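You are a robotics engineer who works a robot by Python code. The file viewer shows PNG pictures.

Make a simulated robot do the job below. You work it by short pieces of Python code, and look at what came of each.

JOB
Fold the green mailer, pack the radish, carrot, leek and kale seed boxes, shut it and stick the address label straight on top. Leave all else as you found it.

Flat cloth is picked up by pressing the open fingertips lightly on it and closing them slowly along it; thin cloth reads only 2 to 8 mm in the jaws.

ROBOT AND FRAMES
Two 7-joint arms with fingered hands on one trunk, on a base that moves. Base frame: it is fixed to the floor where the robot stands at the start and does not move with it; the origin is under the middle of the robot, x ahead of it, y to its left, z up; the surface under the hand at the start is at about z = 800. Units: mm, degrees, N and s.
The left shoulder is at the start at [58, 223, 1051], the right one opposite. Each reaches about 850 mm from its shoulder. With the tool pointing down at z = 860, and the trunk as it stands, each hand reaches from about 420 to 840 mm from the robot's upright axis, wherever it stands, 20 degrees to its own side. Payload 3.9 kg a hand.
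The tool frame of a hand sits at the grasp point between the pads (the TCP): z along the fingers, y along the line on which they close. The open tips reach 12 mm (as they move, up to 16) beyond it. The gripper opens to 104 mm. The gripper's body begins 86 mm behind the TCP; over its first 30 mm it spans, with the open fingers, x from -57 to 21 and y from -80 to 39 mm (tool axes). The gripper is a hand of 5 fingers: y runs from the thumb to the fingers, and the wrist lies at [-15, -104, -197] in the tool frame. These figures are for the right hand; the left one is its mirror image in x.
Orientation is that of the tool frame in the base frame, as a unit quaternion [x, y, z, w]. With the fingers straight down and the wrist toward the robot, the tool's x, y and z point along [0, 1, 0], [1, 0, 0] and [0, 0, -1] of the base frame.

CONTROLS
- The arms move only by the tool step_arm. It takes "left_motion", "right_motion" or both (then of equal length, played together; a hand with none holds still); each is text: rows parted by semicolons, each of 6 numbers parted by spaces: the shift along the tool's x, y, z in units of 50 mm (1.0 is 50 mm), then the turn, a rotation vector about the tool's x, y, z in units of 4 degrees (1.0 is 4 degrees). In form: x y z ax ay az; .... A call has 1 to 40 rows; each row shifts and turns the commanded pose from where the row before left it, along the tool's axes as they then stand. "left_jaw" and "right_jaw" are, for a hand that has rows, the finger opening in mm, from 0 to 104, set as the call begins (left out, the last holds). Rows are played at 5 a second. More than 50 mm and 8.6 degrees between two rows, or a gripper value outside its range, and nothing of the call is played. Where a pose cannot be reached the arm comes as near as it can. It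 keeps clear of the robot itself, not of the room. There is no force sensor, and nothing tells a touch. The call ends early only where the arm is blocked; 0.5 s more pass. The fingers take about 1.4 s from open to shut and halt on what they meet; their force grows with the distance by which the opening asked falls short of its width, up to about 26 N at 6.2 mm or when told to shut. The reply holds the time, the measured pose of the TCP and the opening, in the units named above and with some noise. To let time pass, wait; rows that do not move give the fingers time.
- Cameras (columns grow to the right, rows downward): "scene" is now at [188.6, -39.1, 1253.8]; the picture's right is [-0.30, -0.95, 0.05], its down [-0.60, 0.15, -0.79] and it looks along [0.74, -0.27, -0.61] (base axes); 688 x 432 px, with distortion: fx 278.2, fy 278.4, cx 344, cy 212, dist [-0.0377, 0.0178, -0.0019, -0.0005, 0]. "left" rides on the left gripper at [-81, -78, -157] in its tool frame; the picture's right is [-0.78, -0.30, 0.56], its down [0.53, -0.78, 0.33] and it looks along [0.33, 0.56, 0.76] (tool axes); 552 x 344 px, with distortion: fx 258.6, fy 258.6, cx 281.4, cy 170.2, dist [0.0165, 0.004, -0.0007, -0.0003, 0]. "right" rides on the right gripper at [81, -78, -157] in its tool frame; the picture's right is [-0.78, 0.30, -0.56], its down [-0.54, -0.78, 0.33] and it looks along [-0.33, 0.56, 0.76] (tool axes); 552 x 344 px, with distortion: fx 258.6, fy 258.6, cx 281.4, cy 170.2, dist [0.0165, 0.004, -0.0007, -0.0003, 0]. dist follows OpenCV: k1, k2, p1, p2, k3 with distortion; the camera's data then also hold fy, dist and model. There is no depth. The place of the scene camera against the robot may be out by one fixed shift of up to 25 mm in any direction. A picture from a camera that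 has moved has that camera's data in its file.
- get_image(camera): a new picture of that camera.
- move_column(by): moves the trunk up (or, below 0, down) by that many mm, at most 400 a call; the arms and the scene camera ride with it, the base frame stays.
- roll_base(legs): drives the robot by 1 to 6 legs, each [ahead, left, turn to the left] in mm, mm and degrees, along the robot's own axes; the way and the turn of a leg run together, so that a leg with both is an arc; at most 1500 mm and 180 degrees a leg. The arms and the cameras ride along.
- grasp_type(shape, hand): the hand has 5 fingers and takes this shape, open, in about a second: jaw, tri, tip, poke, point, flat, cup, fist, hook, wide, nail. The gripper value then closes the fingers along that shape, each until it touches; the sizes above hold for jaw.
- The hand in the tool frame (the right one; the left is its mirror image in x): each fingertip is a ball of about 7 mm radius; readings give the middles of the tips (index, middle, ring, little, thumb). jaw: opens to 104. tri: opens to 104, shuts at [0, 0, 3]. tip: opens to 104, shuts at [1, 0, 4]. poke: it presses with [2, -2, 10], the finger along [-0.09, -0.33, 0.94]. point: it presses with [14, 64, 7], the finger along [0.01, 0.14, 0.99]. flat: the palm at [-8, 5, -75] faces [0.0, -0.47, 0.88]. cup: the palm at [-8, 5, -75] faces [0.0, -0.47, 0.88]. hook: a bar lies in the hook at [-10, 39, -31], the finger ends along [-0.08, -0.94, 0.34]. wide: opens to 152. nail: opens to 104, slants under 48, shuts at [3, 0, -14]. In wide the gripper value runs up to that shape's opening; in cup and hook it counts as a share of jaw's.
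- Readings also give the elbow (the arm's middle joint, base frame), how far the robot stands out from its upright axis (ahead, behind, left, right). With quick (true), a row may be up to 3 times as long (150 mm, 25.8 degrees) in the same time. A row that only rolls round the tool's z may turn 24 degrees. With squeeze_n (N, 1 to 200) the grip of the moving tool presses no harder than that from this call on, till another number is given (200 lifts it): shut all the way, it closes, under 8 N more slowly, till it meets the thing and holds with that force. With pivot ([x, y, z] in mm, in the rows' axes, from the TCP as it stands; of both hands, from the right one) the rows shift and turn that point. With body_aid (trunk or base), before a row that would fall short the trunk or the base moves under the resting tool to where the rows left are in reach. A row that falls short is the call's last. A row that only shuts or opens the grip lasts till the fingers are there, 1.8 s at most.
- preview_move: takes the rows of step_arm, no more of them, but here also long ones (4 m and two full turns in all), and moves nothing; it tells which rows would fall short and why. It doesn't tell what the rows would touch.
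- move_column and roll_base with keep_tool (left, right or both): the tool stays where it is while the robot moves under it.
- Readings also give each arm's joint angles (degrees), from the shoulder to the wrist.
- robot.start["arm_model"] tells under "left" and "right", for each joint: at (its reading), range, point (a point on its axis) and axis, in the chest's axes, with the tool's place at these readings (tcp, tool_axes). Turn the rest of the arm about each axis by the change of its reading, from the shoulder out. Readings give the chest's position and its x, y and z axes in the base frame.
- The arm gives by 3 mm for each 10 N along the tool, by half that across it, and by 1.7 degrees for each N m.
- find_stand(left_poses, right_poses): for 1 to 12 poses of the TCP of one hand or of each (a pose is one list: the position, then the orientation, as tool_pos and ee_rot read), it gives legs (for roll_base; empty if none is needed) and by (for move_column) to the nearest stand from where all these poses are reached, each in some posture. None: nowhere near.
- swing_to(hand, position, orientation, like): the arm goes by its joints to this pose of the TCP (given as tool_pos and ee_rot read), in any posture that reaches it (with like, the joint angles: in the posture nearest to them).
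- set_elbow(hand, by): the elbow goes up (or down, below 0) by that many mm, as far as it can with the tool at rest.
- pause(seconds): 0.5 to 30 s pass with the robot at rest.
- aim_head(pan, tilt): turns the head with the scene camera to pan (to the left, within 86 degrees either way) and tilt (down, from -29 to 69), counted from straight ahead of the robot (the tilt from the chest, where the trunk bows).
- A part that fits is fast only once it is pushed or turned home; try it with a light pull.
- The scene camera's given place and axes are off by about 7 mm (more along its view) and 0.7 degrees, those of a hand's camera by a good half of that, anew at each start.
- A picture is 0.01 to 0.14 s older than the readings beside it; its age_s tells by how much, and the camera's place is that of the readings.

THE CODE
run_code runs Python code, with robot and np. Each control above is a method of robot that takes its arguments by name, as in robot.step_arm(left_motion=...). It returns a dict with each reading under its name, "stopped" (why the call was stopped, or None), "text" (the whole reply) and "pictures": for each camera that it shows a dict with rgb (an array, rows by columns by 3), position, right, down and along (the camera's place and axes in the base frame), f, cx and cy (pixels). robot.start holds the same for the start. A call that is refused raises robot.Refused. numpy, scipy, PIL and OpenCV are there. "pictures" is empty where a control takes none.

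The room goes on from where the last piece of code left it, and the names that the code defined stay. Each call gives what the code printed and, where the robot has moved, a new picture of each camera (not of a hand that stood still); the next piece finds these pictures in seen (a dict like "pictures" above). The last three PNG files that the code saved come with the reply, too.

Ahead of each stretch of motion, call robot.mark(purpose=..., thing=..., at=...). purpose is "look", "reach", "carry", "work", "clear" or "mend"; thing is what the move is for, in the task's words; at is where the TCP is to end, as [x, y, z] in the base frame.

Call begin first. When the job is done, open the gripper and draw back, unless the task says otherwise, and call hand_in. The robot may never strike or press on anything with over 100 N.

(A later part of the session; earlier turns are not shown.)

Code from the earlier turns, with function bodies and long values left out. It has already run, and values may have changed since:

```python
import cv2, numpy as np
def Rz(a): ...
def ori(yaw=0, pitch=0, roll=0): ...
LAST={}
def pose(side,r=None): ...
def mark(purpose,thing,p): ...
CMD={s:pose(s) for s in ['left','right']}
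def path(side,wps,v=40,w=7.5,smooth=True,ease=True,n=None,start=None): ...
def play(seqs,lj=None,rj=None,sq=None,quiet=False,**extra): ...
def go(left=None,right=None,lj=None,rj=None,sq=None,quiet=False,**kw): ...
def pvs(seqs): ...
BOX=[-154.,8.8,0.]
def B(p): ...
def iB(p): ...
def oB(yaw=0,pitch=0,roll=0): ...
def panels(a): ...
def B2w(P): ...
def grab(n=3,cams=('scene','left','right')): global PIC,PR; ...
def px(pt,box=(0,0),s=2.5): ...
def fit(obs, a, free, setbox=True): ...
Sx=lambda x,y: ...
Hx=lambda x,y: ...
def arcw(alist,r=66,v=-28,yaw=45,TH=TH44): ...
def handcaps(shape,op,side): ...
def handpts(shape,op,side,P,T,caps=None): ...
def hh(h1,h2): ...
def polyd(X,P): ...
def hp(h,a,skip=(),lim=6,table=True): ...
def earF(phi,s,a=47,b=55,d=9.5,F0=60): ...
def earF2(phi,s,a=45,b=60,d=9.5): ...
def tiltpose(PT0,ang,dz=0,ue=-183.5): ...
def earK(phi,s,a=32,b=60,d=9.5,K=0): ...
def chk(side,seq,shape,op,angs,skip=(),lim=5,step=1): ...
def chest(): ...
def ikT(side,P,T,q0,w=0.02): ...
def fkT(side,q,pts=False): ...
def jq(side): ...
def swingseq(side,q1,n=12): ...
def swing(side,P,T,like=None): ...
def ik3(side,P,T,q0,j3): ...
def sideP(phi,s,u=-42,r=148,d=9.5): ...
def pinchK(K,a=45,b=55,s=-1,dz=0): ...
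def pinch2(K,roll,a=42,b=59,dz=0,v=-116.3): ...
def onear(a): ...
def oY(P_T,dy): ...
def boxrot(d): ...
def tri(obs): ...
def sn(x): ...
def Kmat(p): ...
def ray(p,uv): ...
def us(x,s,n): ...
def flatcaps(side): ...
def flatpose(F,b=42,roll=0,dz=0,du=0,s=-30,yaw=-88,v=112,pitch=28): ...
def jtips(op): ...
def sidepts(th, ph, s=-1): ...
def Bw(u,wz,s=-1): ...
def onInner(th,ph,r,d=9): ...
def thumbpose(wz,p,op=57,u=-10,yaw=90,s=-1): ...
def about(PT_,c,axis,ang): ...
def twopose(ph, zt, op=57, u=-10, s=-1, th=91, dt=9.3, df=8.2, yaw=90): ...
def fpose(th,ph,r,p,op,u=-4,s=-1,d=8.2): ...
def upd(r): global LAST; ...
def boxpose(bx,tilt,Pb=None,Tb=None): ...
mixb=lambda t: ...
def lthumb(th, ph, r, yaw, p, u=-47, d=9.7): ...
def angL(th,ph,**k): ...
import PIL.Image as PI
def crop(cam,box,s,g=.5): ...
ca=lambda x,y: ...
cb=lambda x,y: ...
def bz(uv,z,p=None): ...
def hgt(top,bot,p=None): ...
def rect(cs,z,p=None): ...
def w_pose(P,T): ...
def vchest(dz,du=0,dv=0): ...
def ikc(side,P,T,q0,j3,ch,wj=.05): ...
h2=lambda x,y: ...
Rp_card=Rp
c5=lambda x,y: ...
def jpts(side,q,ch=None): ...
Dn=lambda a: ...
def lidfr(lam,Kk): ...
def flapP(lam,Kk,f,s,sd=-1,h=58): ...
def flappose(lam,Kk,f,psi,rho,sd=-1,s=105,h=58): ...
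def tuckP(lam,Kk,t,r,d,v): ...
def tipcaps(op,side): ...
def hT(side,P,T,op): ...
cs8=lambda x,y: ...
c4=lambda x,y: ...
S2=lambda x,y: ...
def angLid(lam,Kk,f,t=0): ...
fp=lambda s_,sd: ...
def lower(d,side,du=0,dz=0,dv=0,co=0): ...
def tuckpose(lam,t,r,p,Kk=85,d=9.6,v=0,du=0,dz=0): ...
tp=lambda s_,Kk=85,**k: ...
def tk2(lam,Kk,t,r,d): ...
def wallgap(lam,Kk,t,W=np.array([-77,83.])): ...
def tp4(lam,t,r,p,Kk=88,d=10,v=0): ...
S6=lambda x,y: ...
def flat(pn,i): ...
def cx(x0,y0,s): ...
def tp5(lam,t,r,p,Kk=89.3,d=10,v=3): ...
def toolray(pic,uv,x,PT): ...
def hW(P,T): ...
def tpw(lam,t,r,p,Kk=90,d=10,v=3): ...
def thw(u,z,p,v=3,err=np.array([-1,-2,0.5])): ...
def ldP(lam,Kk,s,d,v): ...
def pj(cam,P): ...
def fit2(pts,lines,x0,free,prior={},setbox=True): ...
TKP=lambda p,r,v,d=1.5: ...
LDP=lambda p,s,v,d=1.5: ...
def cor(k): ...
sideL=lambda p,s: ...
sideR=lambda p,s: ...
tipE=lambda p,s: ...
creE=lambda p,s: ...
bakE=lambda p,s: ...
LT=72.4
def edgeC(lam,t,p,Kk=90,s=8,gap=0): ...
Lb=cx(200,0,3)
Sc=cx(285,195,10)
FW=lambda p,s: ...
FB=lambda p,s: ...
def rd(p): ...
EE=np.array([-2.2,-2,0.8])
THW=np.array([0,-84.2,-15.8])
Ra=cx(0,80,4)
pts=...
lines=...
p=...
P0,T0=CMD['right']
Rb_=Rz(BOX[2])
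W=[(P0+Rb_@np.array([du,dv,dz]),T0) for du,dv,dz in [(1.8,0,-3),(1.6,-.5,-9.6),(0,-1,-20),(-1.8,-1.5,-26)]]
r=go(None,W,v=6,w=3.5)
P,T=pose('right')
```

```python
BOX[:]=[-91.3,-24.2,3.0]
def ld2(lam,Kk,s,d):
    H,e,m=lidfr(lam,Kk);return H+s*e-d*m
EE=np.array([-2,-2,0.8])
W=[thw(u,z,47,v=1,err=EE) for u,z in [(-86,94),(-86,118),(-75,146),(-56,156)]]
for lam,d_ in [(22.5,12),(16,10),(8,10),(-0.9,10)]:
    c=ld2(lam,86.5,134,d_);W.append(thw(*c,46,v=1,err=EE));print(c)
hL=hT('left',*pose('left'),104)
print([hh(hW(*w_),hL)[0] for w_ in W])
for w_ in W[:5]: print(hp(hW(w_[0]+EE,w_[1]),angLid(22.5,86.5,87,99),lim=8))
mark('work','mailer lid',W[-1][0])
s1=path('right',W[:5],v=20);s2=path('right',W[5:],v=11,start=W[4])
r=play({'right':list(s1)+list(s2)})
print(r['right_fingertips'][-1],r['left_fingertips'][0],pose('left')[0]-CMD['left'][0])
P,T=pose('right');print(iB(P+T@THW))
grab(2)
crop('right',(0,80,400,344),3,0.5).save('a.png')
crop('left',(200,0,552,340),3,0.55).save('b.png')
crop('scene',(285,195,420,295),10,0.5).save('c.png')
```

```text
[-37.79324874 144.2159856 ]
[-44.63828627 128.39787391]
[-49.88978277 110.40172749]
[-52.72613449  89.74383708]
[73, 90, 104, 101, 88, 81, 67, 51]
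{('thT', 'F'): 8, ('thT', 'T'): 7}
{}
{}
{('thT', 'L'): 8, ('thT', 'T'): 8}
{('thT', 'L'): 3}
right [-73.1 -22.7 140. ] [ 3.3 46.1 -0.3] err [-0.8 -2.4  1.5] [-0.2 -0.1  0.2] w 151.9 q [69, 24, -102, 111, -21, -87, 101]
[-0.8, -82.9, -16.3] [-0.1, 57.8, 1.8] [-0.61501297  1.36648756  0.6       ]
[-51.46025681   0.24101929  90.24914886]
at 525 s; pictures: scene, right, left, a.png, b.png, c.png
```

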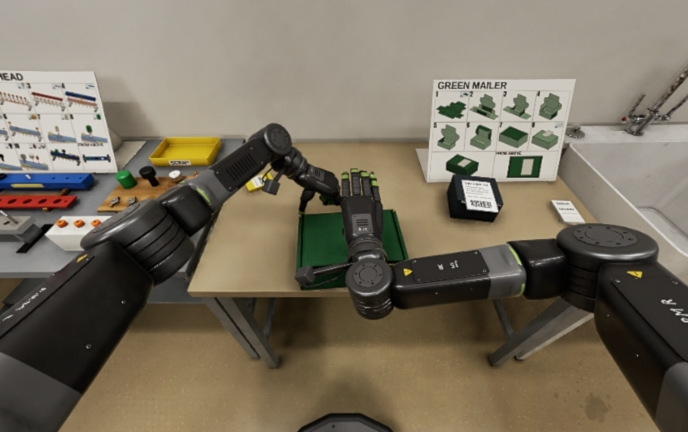

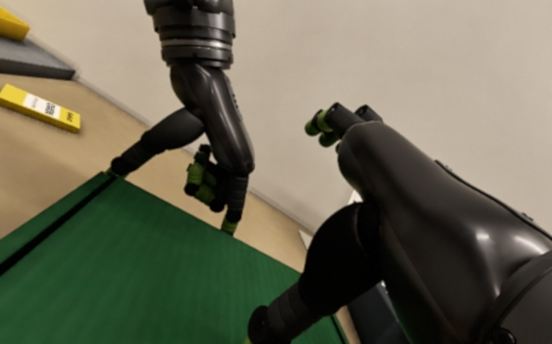

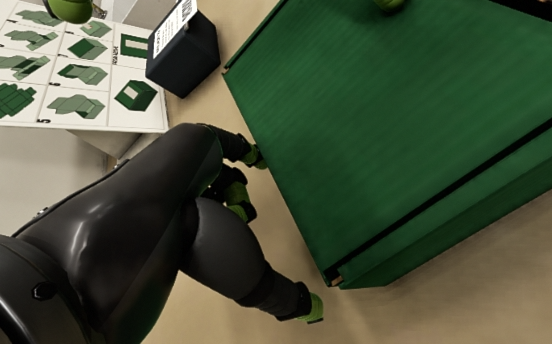

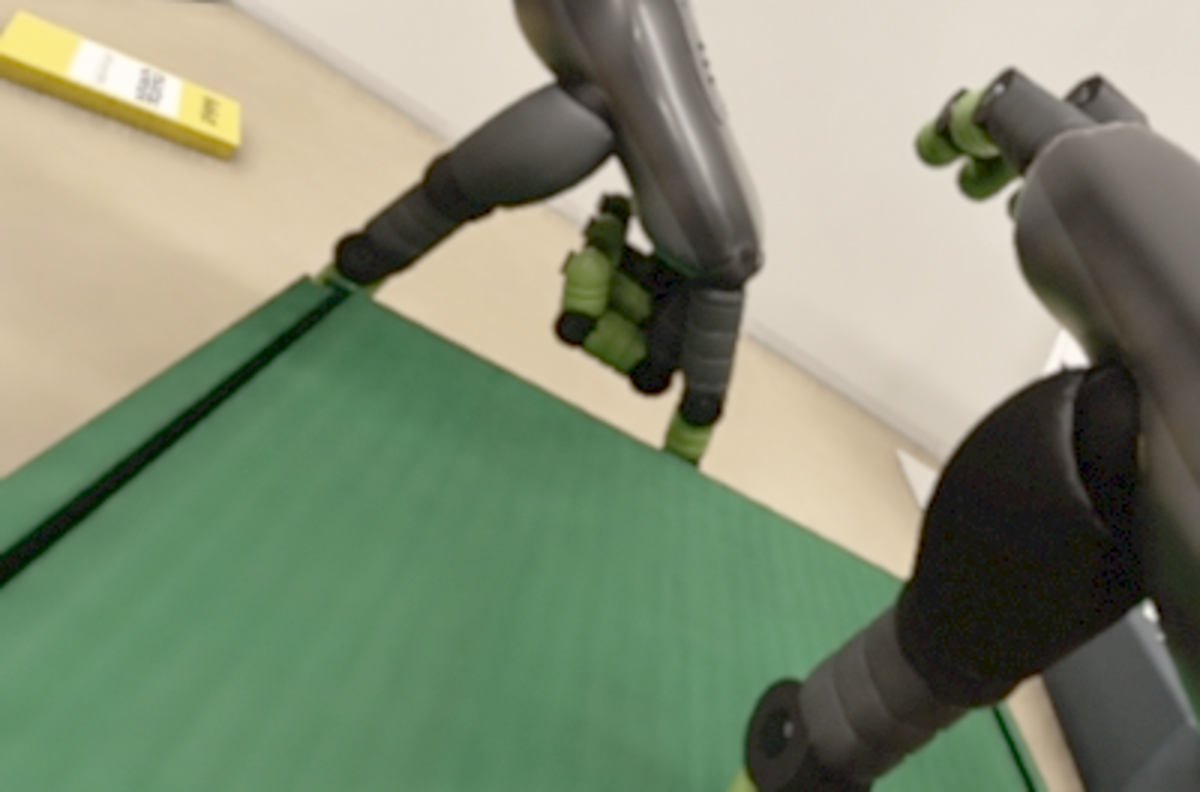

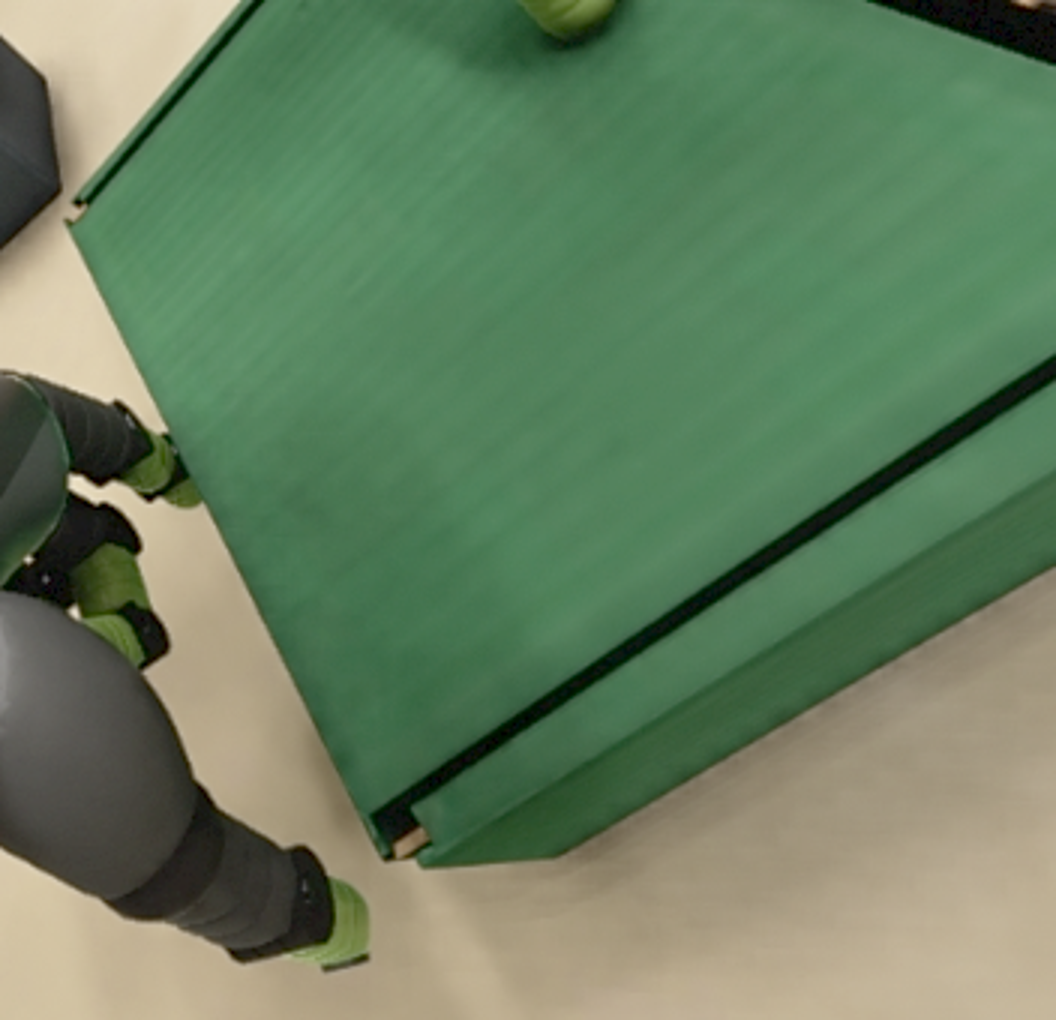

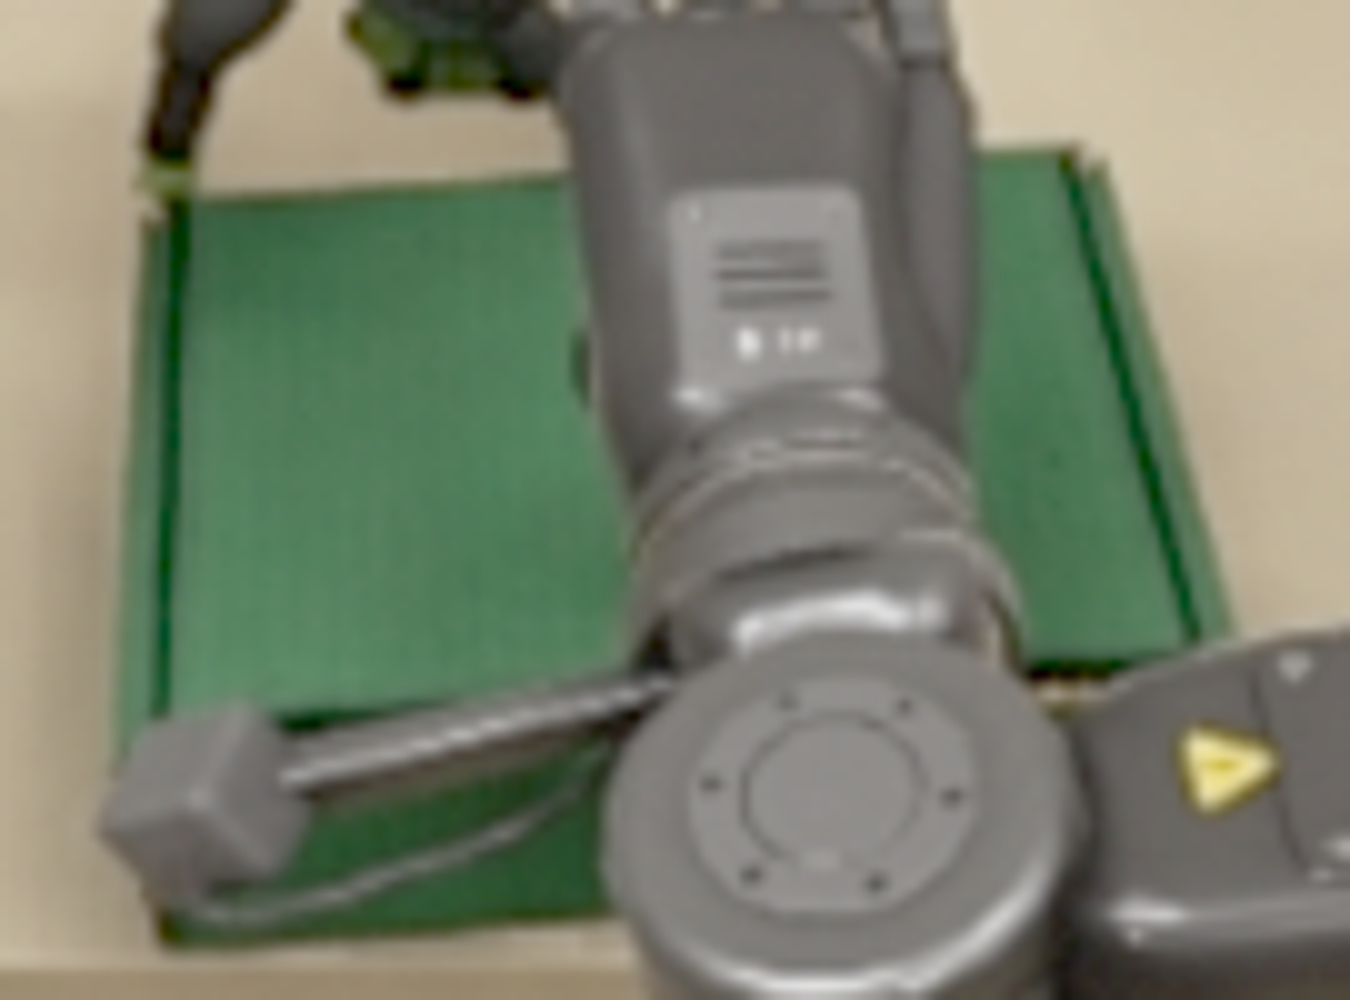

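```python
Ra=cx(0,80,3)
pts=[('right',lambda p:B([76.5,120.5,82.5]),Ra(306,277)),('right',lambda p:LDP(p,0,116.5),Ra(333,275)),
('left',lambda p:B([76.5,119.5,1]),Lb(560,855)),('left',lambda p:LDP(p,0,116.5,0),Lb(388,858)),('left',lambda p:LDP(p,0,-116.5,0),Lb(68,222)),('left',lambda p:B([76.5,120.5,82]),Lb(420,866)),
('scene',lambda p:B([-76.5,120.5,1]),Sc(160,942)),('scene',lambda p:LDP(p,0,-116.5),Sc(1084,146)),('scene',lambda p:B([76.5,-120.5,82]),Sc(1105,162))]
SWl=lambda p,s:B([76-152*s,120.5,82.5]);SWr=lambda p,s:B([76-152*s,-120.5,82.5]);lidL=lambda p,s:LDP(p,149*s,107);lidR=lambda p,s:LDP(p,149*s,-107)
lines=[('left',creE,Lb(868,0)),('left',creE,Lb(1056,68)),('left',FW,Lb(1040,0)),('left',lidL,Lb(1056,353)),('left',lidL,Lb(400,795)),('right',bakE,Ra(700,468)),('right',SWl,Ra(0,480)),('right',lidL,Ra(0,588)),
('scene',creE,Sc(300,708)),('scene',creE,Sc(1050,661)),('scene',FB,Sc(300,938)),('scene',FB,Sc(580,922)),('scene',FW,Sc(1060,688)),('scene',bakE,Sc(250,200)),('scene',bakE,Sc(530,180)),('scene',SWl,Sc(113,740)),('scene',SWr,Sc(1232,630))]
p=fit2(pts,lines,dict(lam=0,K=86,t=85,Fu=-77,Fz=81,Lt=72.4,R=22,hw=102.5),['u','v','a','K','lam','Fu','sx','sy','lx','ly'],prior=dict(sx=(-.8,1),sy=(-.5,1),lx=(1.4,2),ly=(2.8,2),Fu=(-77,2)))
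print('left idx',iB(pose('left')[0]+pose('left')[1]@np.array(LAST['left_fingertips'][0])),'th',iB(pose('left')[0]+pose('left')[1]@np.array(LAST['left_fingertips'][4])))
print(hp(hT('left',*pose('left'),104),angLid(0,p['K'],87,85),lim=12))
```

```text
{'u': -98.1, 'v': -25.0, 'a': 2.9, 'K': 86.3, 'lam': -0.9, 'Fu': -75.1, 'sx': -0.7, 'sy': -0.9, 'lx': 0.3, 'ly': 7.4} res [ 0.7 -2.4  0.4 -1.8 -0.1  2.2  0.5  0.6  0.2 -0.9  1.5  0.4 -1.3  0.1  0.9 -0.1  0.7  0.1  0.4 -0.4 -0.   1.7  3.8  0.9 -4.7  1.3 -0.2 -0.6 -0.3 -0.3 -0.8
  1.4  0.8 -1.4  0.3  0.1 -0.4 -0.5  2.3  0.9]
left idx [97.14736104  2.1597973  62.73154193] th [107.96435416 118.76112519  63.72300301]
{('idx', 'K'): 4, ('idxT', 'K'): 6, ('idx', 'L'): 4, ('idxT', 'L'): 6}
at 525 s; pictures: none, as the robot has not moved
```

```python
crop('left',(135,0,235,105),9,0.6).save('a.png')
crop('scene',(435,140,545,230),10,0.7).save('b.png')
im=PI.fromarray(np.asarray(Rp_card['rgb']).astype('uint8'));im.resize((1104,688),PI.BICUBIC).save('c.png')
```

```text
at 525 s; pictures: a.png, b.png, c.png
```

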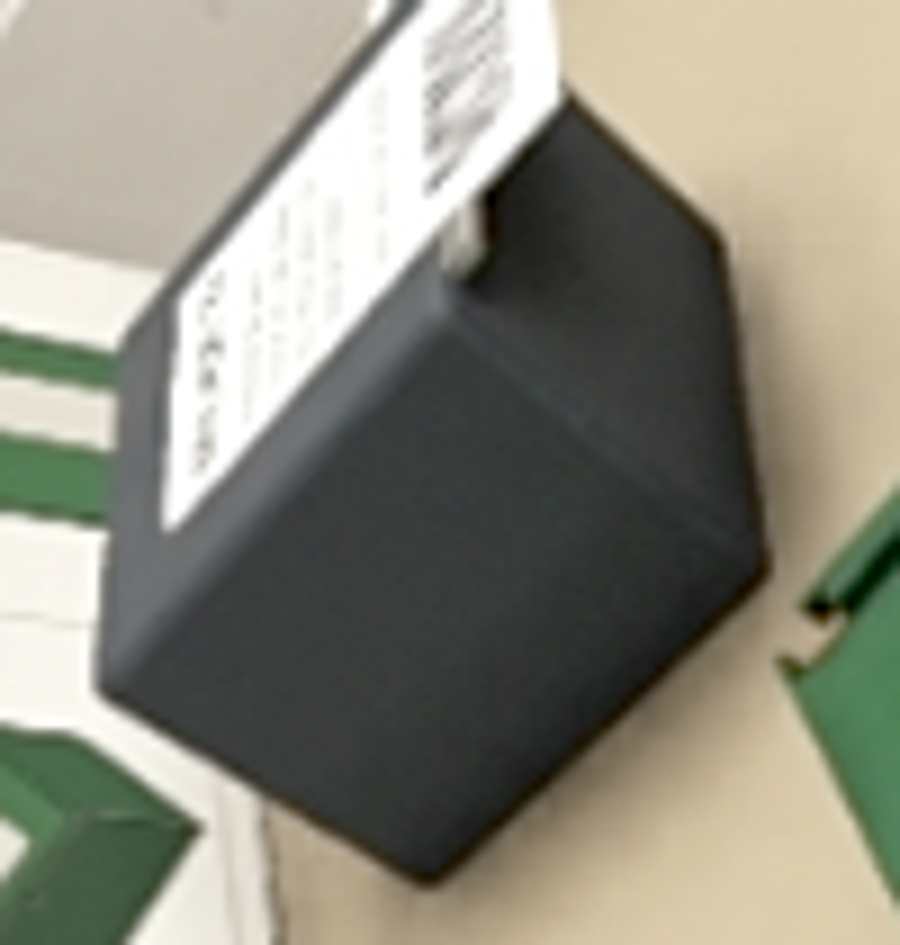

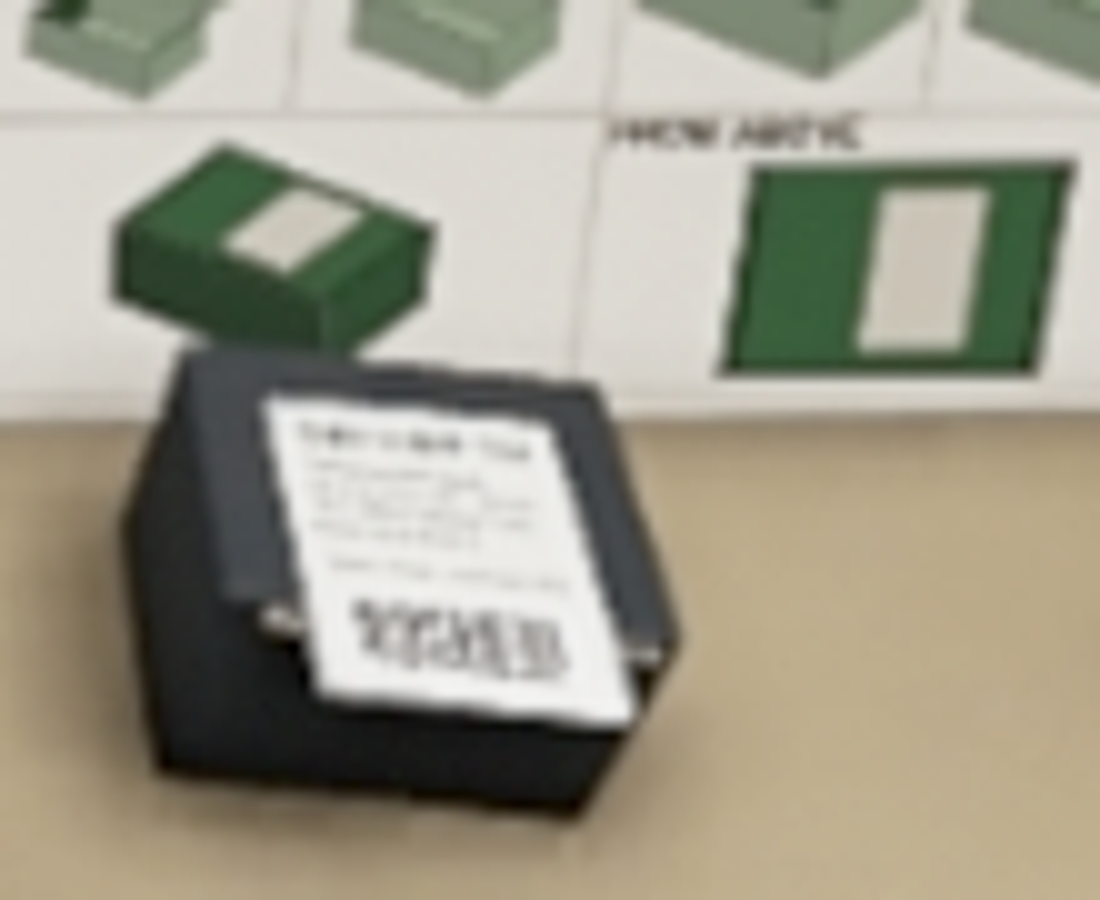

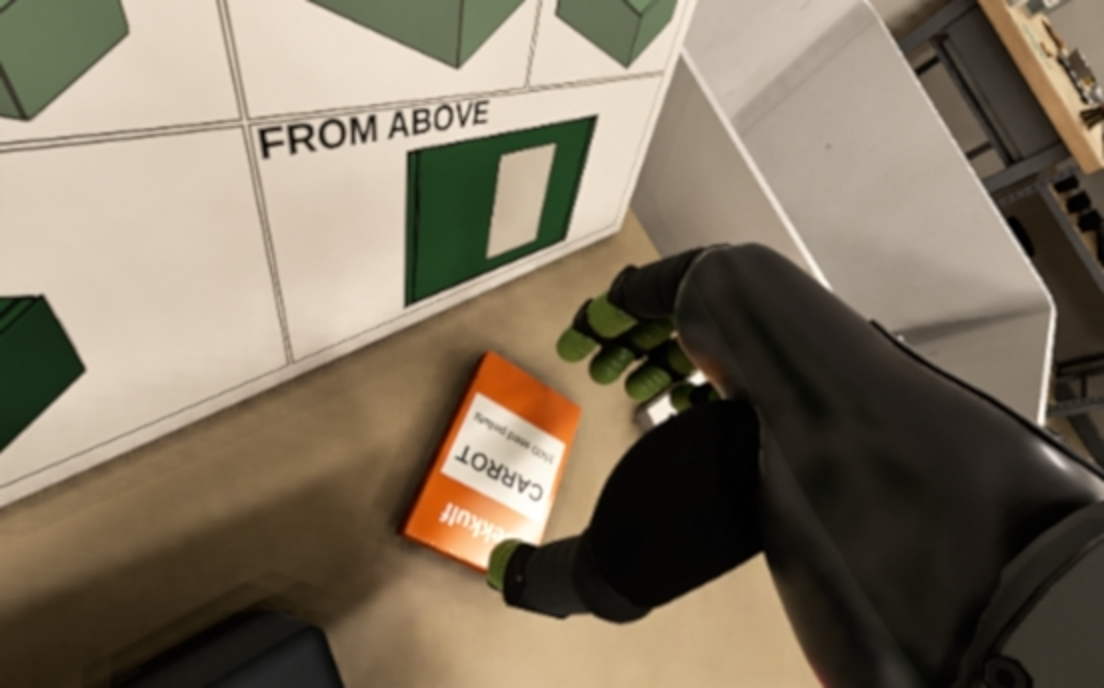

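```python
import cv2
Hh=cv2.getPerspectiveTransform(np.float32([(408,152),(598,114),(566,236),(404,307)]),np.float32([(121,78),(-121,78),(-121,-78),(121,-78)]))
print(cv2.perspectiveTransform(np.float32([[(500,157),(556,142),(537,236),(486,258)]]),Hh).round(0))
La=cx(135,0,9);Sb=cx(435,140,10)
for n,l,s in [('BL',(165,533),(265,399)),('BR',(180,298),(549,426)),('FL',(561,96),(315,693)),('dispTopFL',(450,310),(222,598)),('dispBotFL',(770,570),(160,772)),('dispTopBL',(98,690),(188,352)),('bar',(462,275),(268,620))]:
    print(n,tri([(PIC['left'],La(*l)),(PIC['scene'],Sb(*s))]))
for z in (76,78,80): print(z,[bz(Sb(*uv),z,PIC['scene']).round(1)[:2].tolist() for uv in [(265,399),(549,426),(638,725),(315,693)]])
```

```text
[[[ 20.  55.]
  [-58.  57.]
  [-61. -58.]
  [ 19. -59.]]]
BL (array([ 114.7333939 , -346.13566636,   72.01353976]), [1.4, 1.4])
BR (array([ 101.91724923, -423.63262507,   71.76791602]), [1.4, 1.4])
FL (array([   0.12668617, -324.24735034,   71.69454325]), [0.5, 0.5])
dispTopFL (array([  37.04647698, -311.54253479,   69.49018642]), [0.9, 0.9])
dispBotFL (array([  38.06110986, -314.3787728 ,   -1.42991472]), [2.0, 2.0])
dispTopBL (array([ 143.05799425, -333.19969176,   67.86309245]), [0.2, 0.2])
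bar (array([  33.48279938, -323.90653443,   66.31251038]), [0.3, 0.3])
76 [[112.2, -344.1], [99.2, -421.0], [-16.1, -400.5], [-3.3, -321.8]]
78 [[109.8, -342.8], [96.9, -419.4], [-18.0, -398.9], [-5.3, -320.6]]
80 [[107.4, -341.5], [94.5, -417.8], [-19.9, -397.4], [-7.2, -319.4]]
at 525 s; pictures: none, as the robot has not moved
```

```python
BOX[:]=[-86.5,-25,2.9]
print(iB(pose('right')[0]+pose('right')[1]@THW))
W=[thw(u,z,p_,v=2,err=EE) for u,z,p_ in [(-62,100,46),(-92,103,47),(-104,86,49),(-102,63,51),(-96,59,51)]]
W2=[thw(-85.5,59,51,v=2,err=EE)]
BOX[0]=-97
for w_ in W: print(hp(hW(w_[0]+EE,w_[1]),angLid(0,86,87,85),lim=8),ikc('right',*w_,[69,24,-102,111,-21,-87,101],-104,chest()))
BOX[0]=-86.5
mark('work','mailer',W2[-1][0])
s1=path('right',W,v=18);s2=path('right',W2,v=4,start=W[-1])
r=play({'right':list(s1)+list(s2)})
print(r['right_fingertips'][-1],r['left_fingertips'][0],pose('left')[0]-CMD['left'][0])
P,T=pose('right');print(iB(P+T@THW))
grab(2)
crop('right',(0,80,400,344),3,0.5).save('a.png')
crop('left',(200,0,552,340),3,0.55).save('b.png')
crop('scene',(285,195,420,295),10,0.5).save('c.png')
```

```text
[-56.21397765   1.19302547  90.24914886]
{} ([72, 24, -104, 112, -18, -89, 103], np.float64(0.0))
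{} ([70, 24, -104, 118, -22, -94, 101], np.float64(0.0))
{} ([65, 25, -104, 118, -29, -95, 100], np.float64(0.0))
{('thT', 'F'): 5} ([61, 24, -104, 114, -35, -93, 101], np.float64(0.0))
{('th', 'F'): 3, ('thT', 'F'): -1, ('thT', 'T'): 5} ([61, 24, -104, 113, -35, -92, 102], np.float64(0.0))
right [-108.1  -23.2  112.1] [ 3.6 50.5 -0.6] err [-3.3 -1.2 -1.6] [-0.4  0.4  0.2] w 151.9 q [65, 23, -107, 112, -31, -93, 104]
[0.5, -83.1, -14.9] [0.0, 53.0, 3.3] [2.16353664 0.89780638 3.2       ]
[-87.16925861   2.1701684   57.12251245]
at 532 s; pictures: scene, right, a.png, b.png, c.png
```

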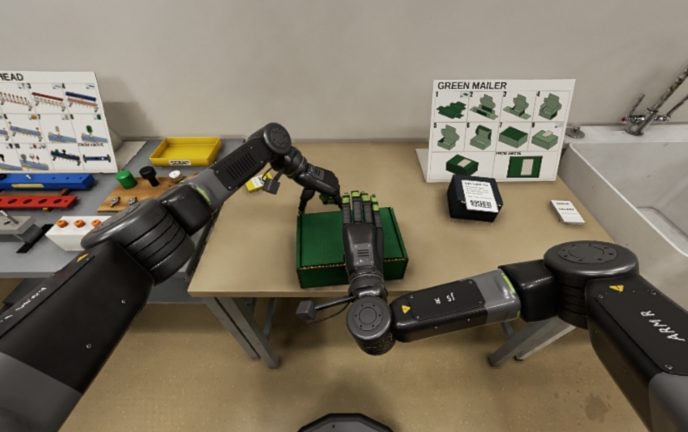

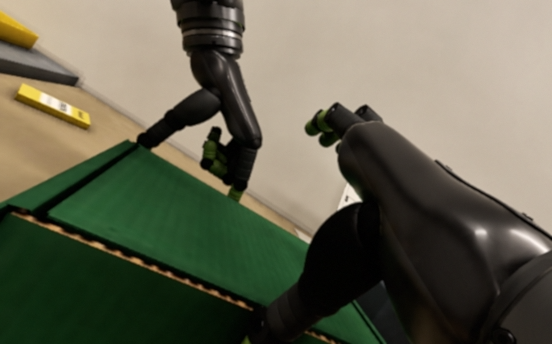

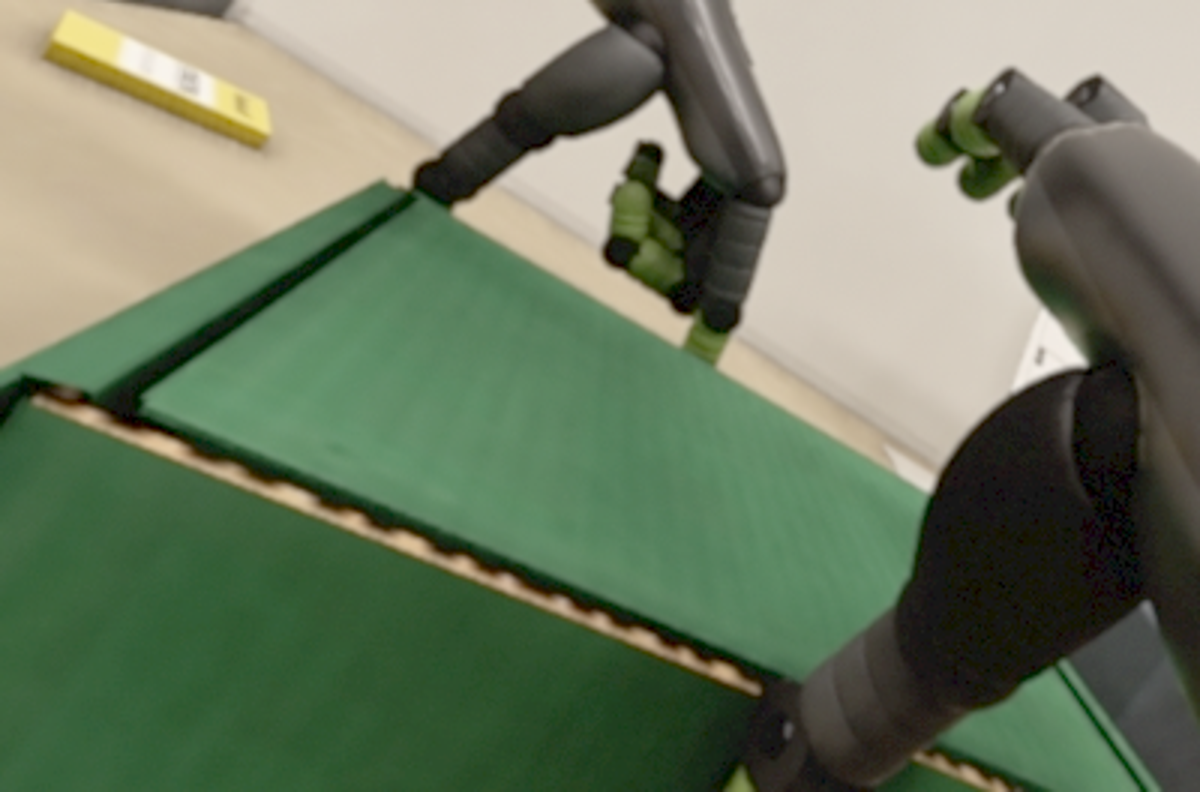

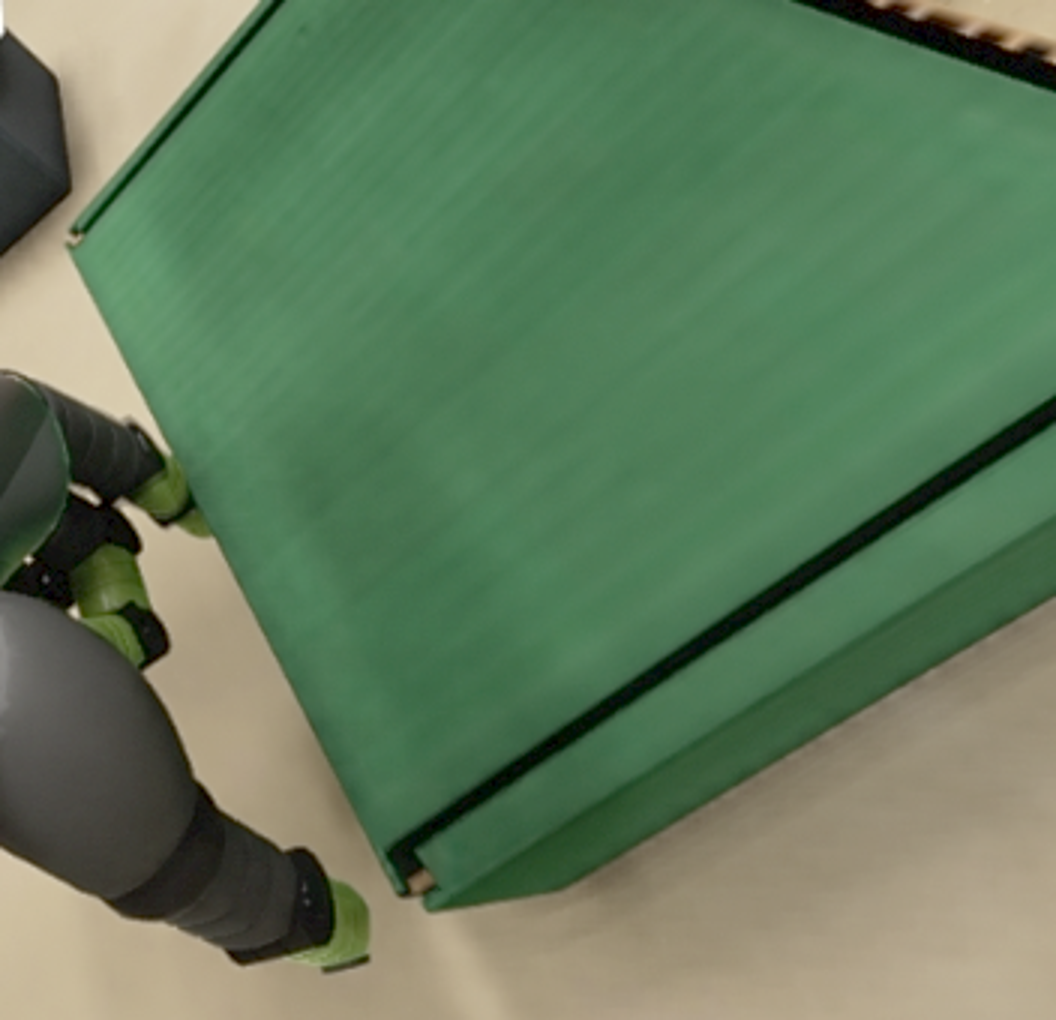

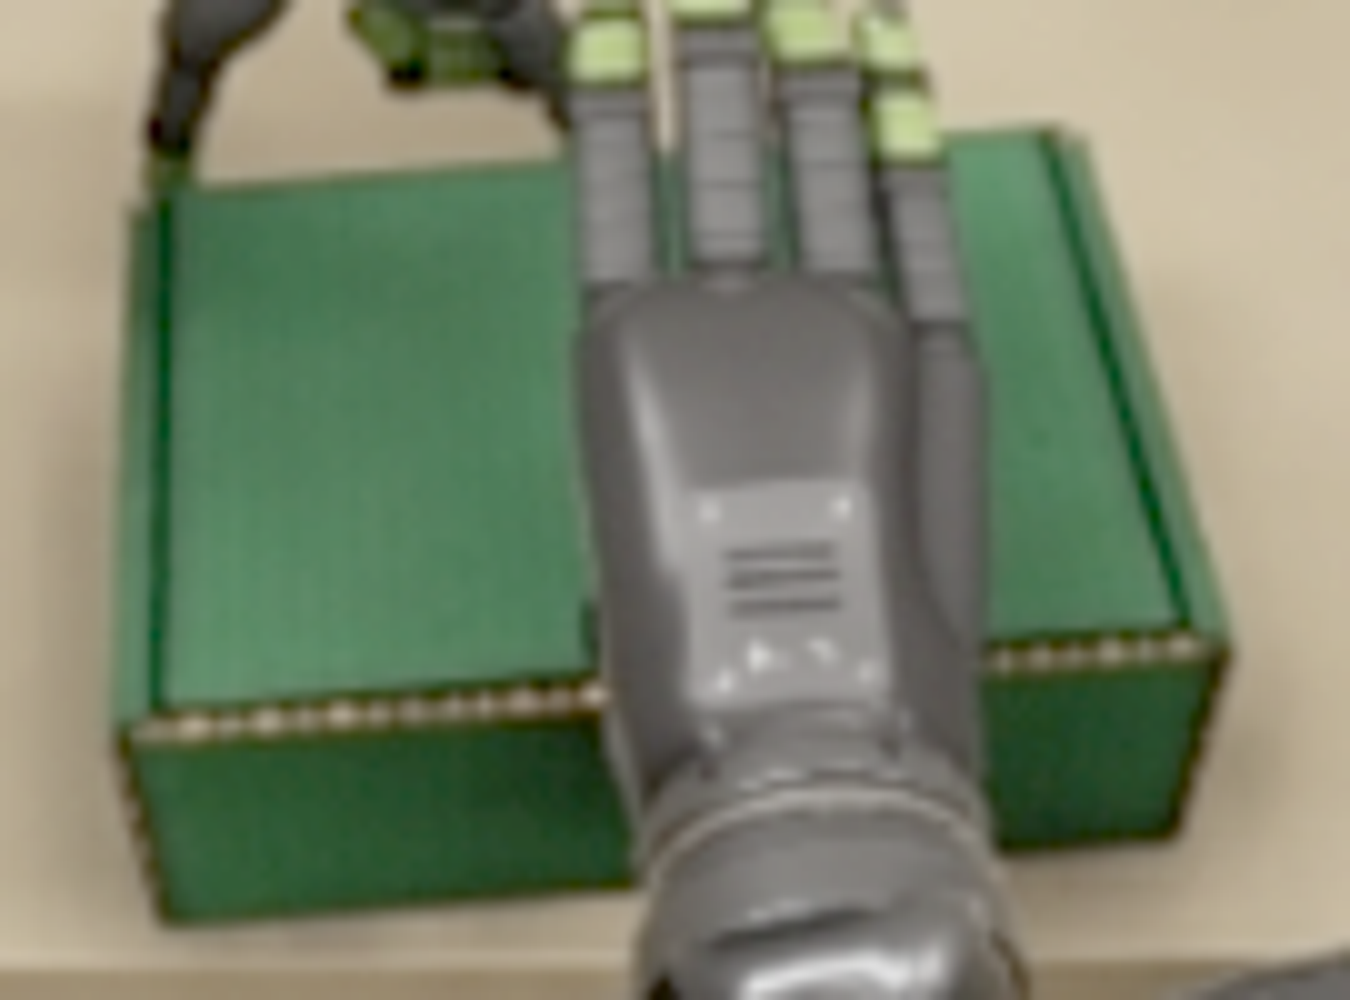

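```python
BOX[:]=[-86.5,-24,4.3]
Pr,Tr=CMD['right'];Pl,Tl=CMD['left']
R1=[(Pr+[-12,0,6],Tr),(Pr+[-20,-6,42],Tr)]
L1=[(Pl+[6,0,3],Tl),(Pl+[8,0,46],Tl)]
TG=ori(-9.3,66);PG=np.array([2,-364,74.]);PPRE=PG-TG@[0,0,52]+[0,0,-8]
R2=[(np.array([-125,-170,150.]),ori(-3,57)),(np.array([-85,-320,112.]),ori(-8,64)),(PPRE,TG)]
LH=(B([45,-20,142]),oB(-92,0,0))
L2=[LH]
print(PPRE,LH[0])
for P_,T_ in R2+[(PG,TG)]:
    h=handpts('jaw',45,'right',P_,T_);print(ikc('right',P_,T_,[65,23,-107,112,-31,-93,104],-107,chest()),hp(h,angLid(0,88,87,88),lim=25))
print(ikc('left',*LH,[72,10,-67,39,98,-72,-75],-67,chest()))
sq_={'right':list(path('right',R1))+list(path('right',R2,start=R1[-1],v=45)),'left':list(path('left',L1))+list(path('left',L2,start=L1[-1],v=20))}
pvs(sq_)
```

```text
[ -44.87995297 -356.32311329   87.15030544] [-40.12709445 -40.56965996 142.        ]
([63, 48, -107, 126, -44, -91, 107], np.float64(0.0)) {}
([59, 61, -107, 108, -57, -80, 130], np.float64(0.0)) {}
([58, 57, -107, 94, -58, -77, 139], np.float64(0.0)) {}
([60, 51, -107, 81, -57, -72, 144], np.float64(0.0)) {('wrist', 'table'): 19}
([76, 10, -67, 57, 92, -72, -47], np.float64(0.0))
12 rows: every row is in reach
left fingertips at the last pose, as now bent (base frame): [[561.0, -154.0, 938.0], [585.0, -104.0, 989.0], [601.0, -105.0, 997.0], [612.0, -106.0, 1004.0], [590.0, -47.0, 941.0]]
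right fingertips at the last pose, as now bent (base frame): [[492.0, -411.0, 970.0], [487.0, -427.0, 971.0], [476.0, -440.0, 972.0], [448.0, -447.0, 976.0], [430.0, -386.0, 819.0]]
at 534 s; pictures: scene
```

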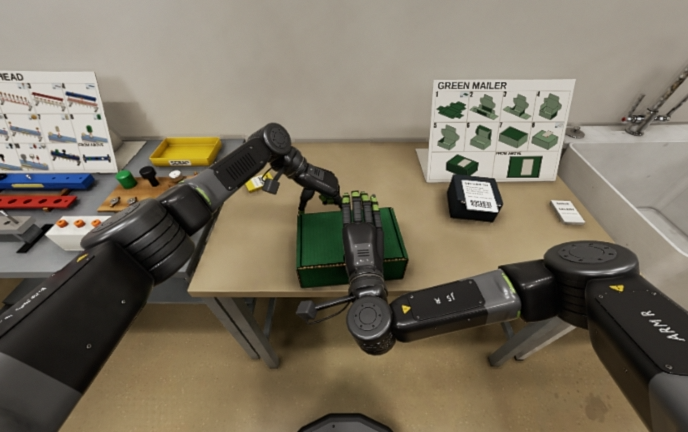

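```python
mark('clear','mailer',R1[-1][0])
go(L1,R1,v=22,quiet=True)
mark('reach','address label',PPRE)
r=go(L2,R2,lj=0,rj=42,v=42)
print(r['right_fingertips'],r['left_fingertips'])
grab(3)
crop('right',(0,0,552,344),2,0.7).save('a.png')
crop('left',(0,0,552,344),2,0.7).save('b.png')
crop('scene',(280,140,560,310),4,0.7).save('c.png')
```

```text
left [-39.5 -37.7 145.5] [-87.8  -0.4   0.1] err [0.6 2.9 3.5] [ 0.4 -0.1 -0.1] w 70.8 q [77, 11, -69, 58, 94, -71, -48]
right [ -44.8 -358.2   88.7] [-8.8 66.2 -0.6] err [ 0.1 -1.9  1.5] [-0.3 -0.2 -0. ] w 41.8 q [64, 56, -115, 94, -56, -80, 140]
[[6.5, 28.5, 4.3], [-10.0, 27.7, 4.5], [-26.7, 29.2, 0.0], [-42.5, 31.3, -11.6], [0.2, -27.8, 2.7]] [[-0.3, 51.0, 5.5], [8.2, -4.1, -46.5], [24.8, -6.5, -54.9], [35.6, -8.4, -61.9], [-0.3, -28.5, 2.5]]
at 544 s; pictures: scene, right, left, a.png, b.png, c.png
```

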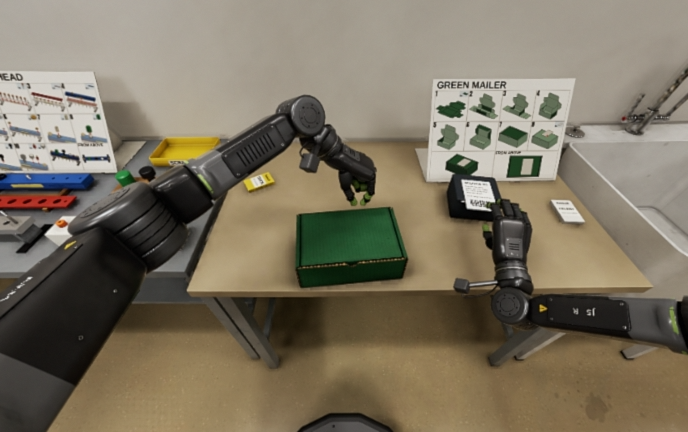

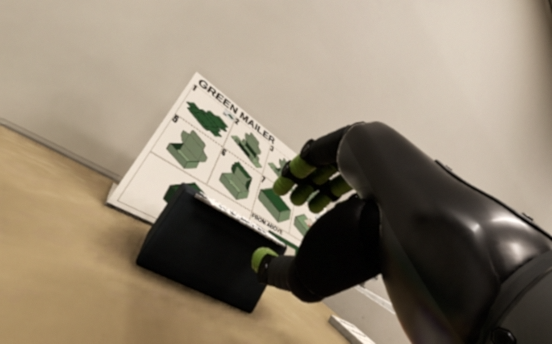

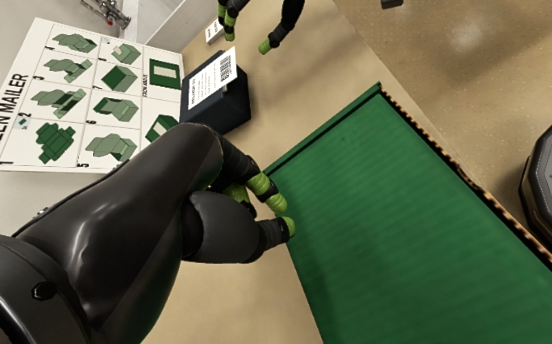

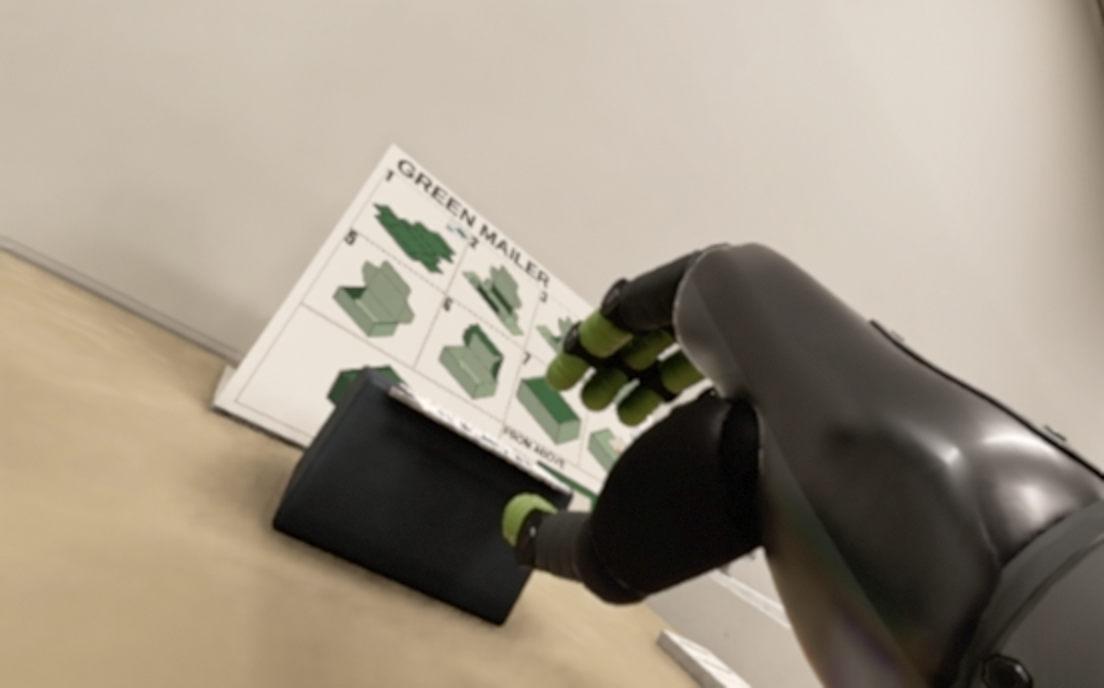

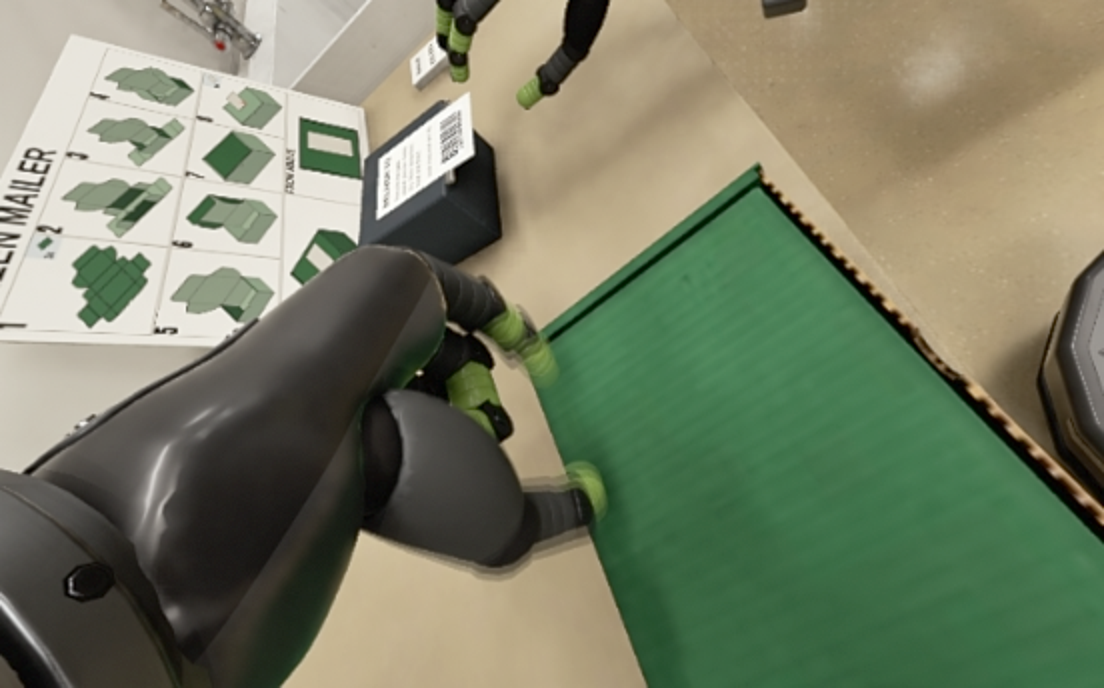

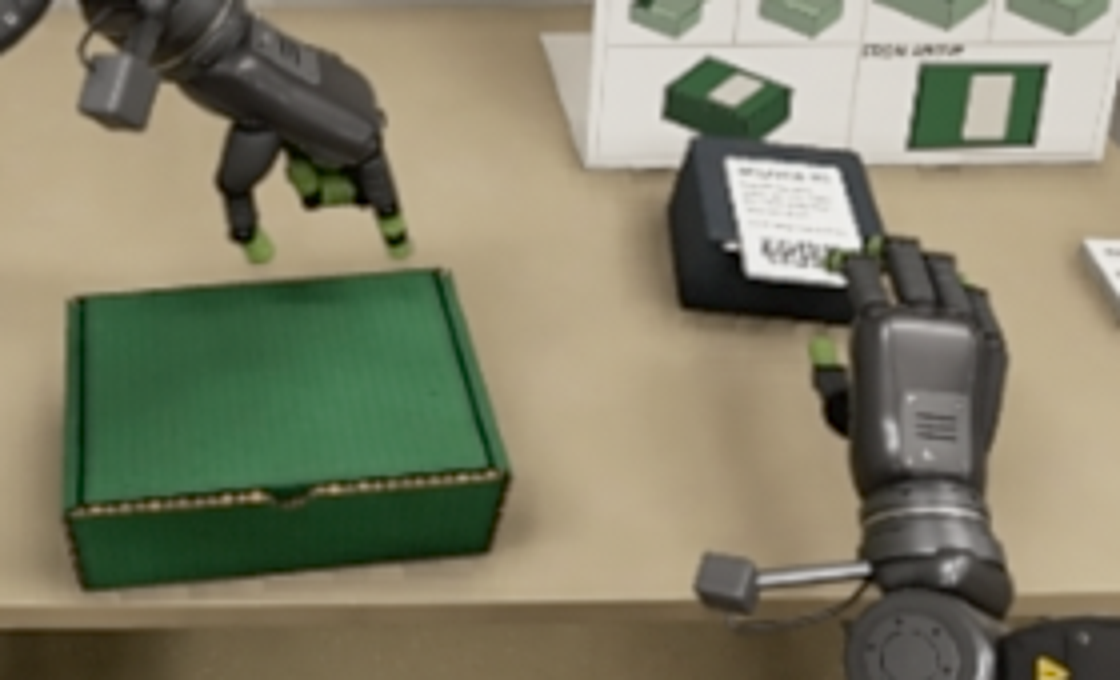

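```python
grab(3)
crop('right',(170,170,300,270),9,0.7).save('a.png')
crop('left',(175,25,275,125),9,0.8).save('b.png')
crop('scene',(440,165,540,245),10,0.8).save('c.png')
```

```text
at 544 s; pictures: a.png, b.png, c.png
```

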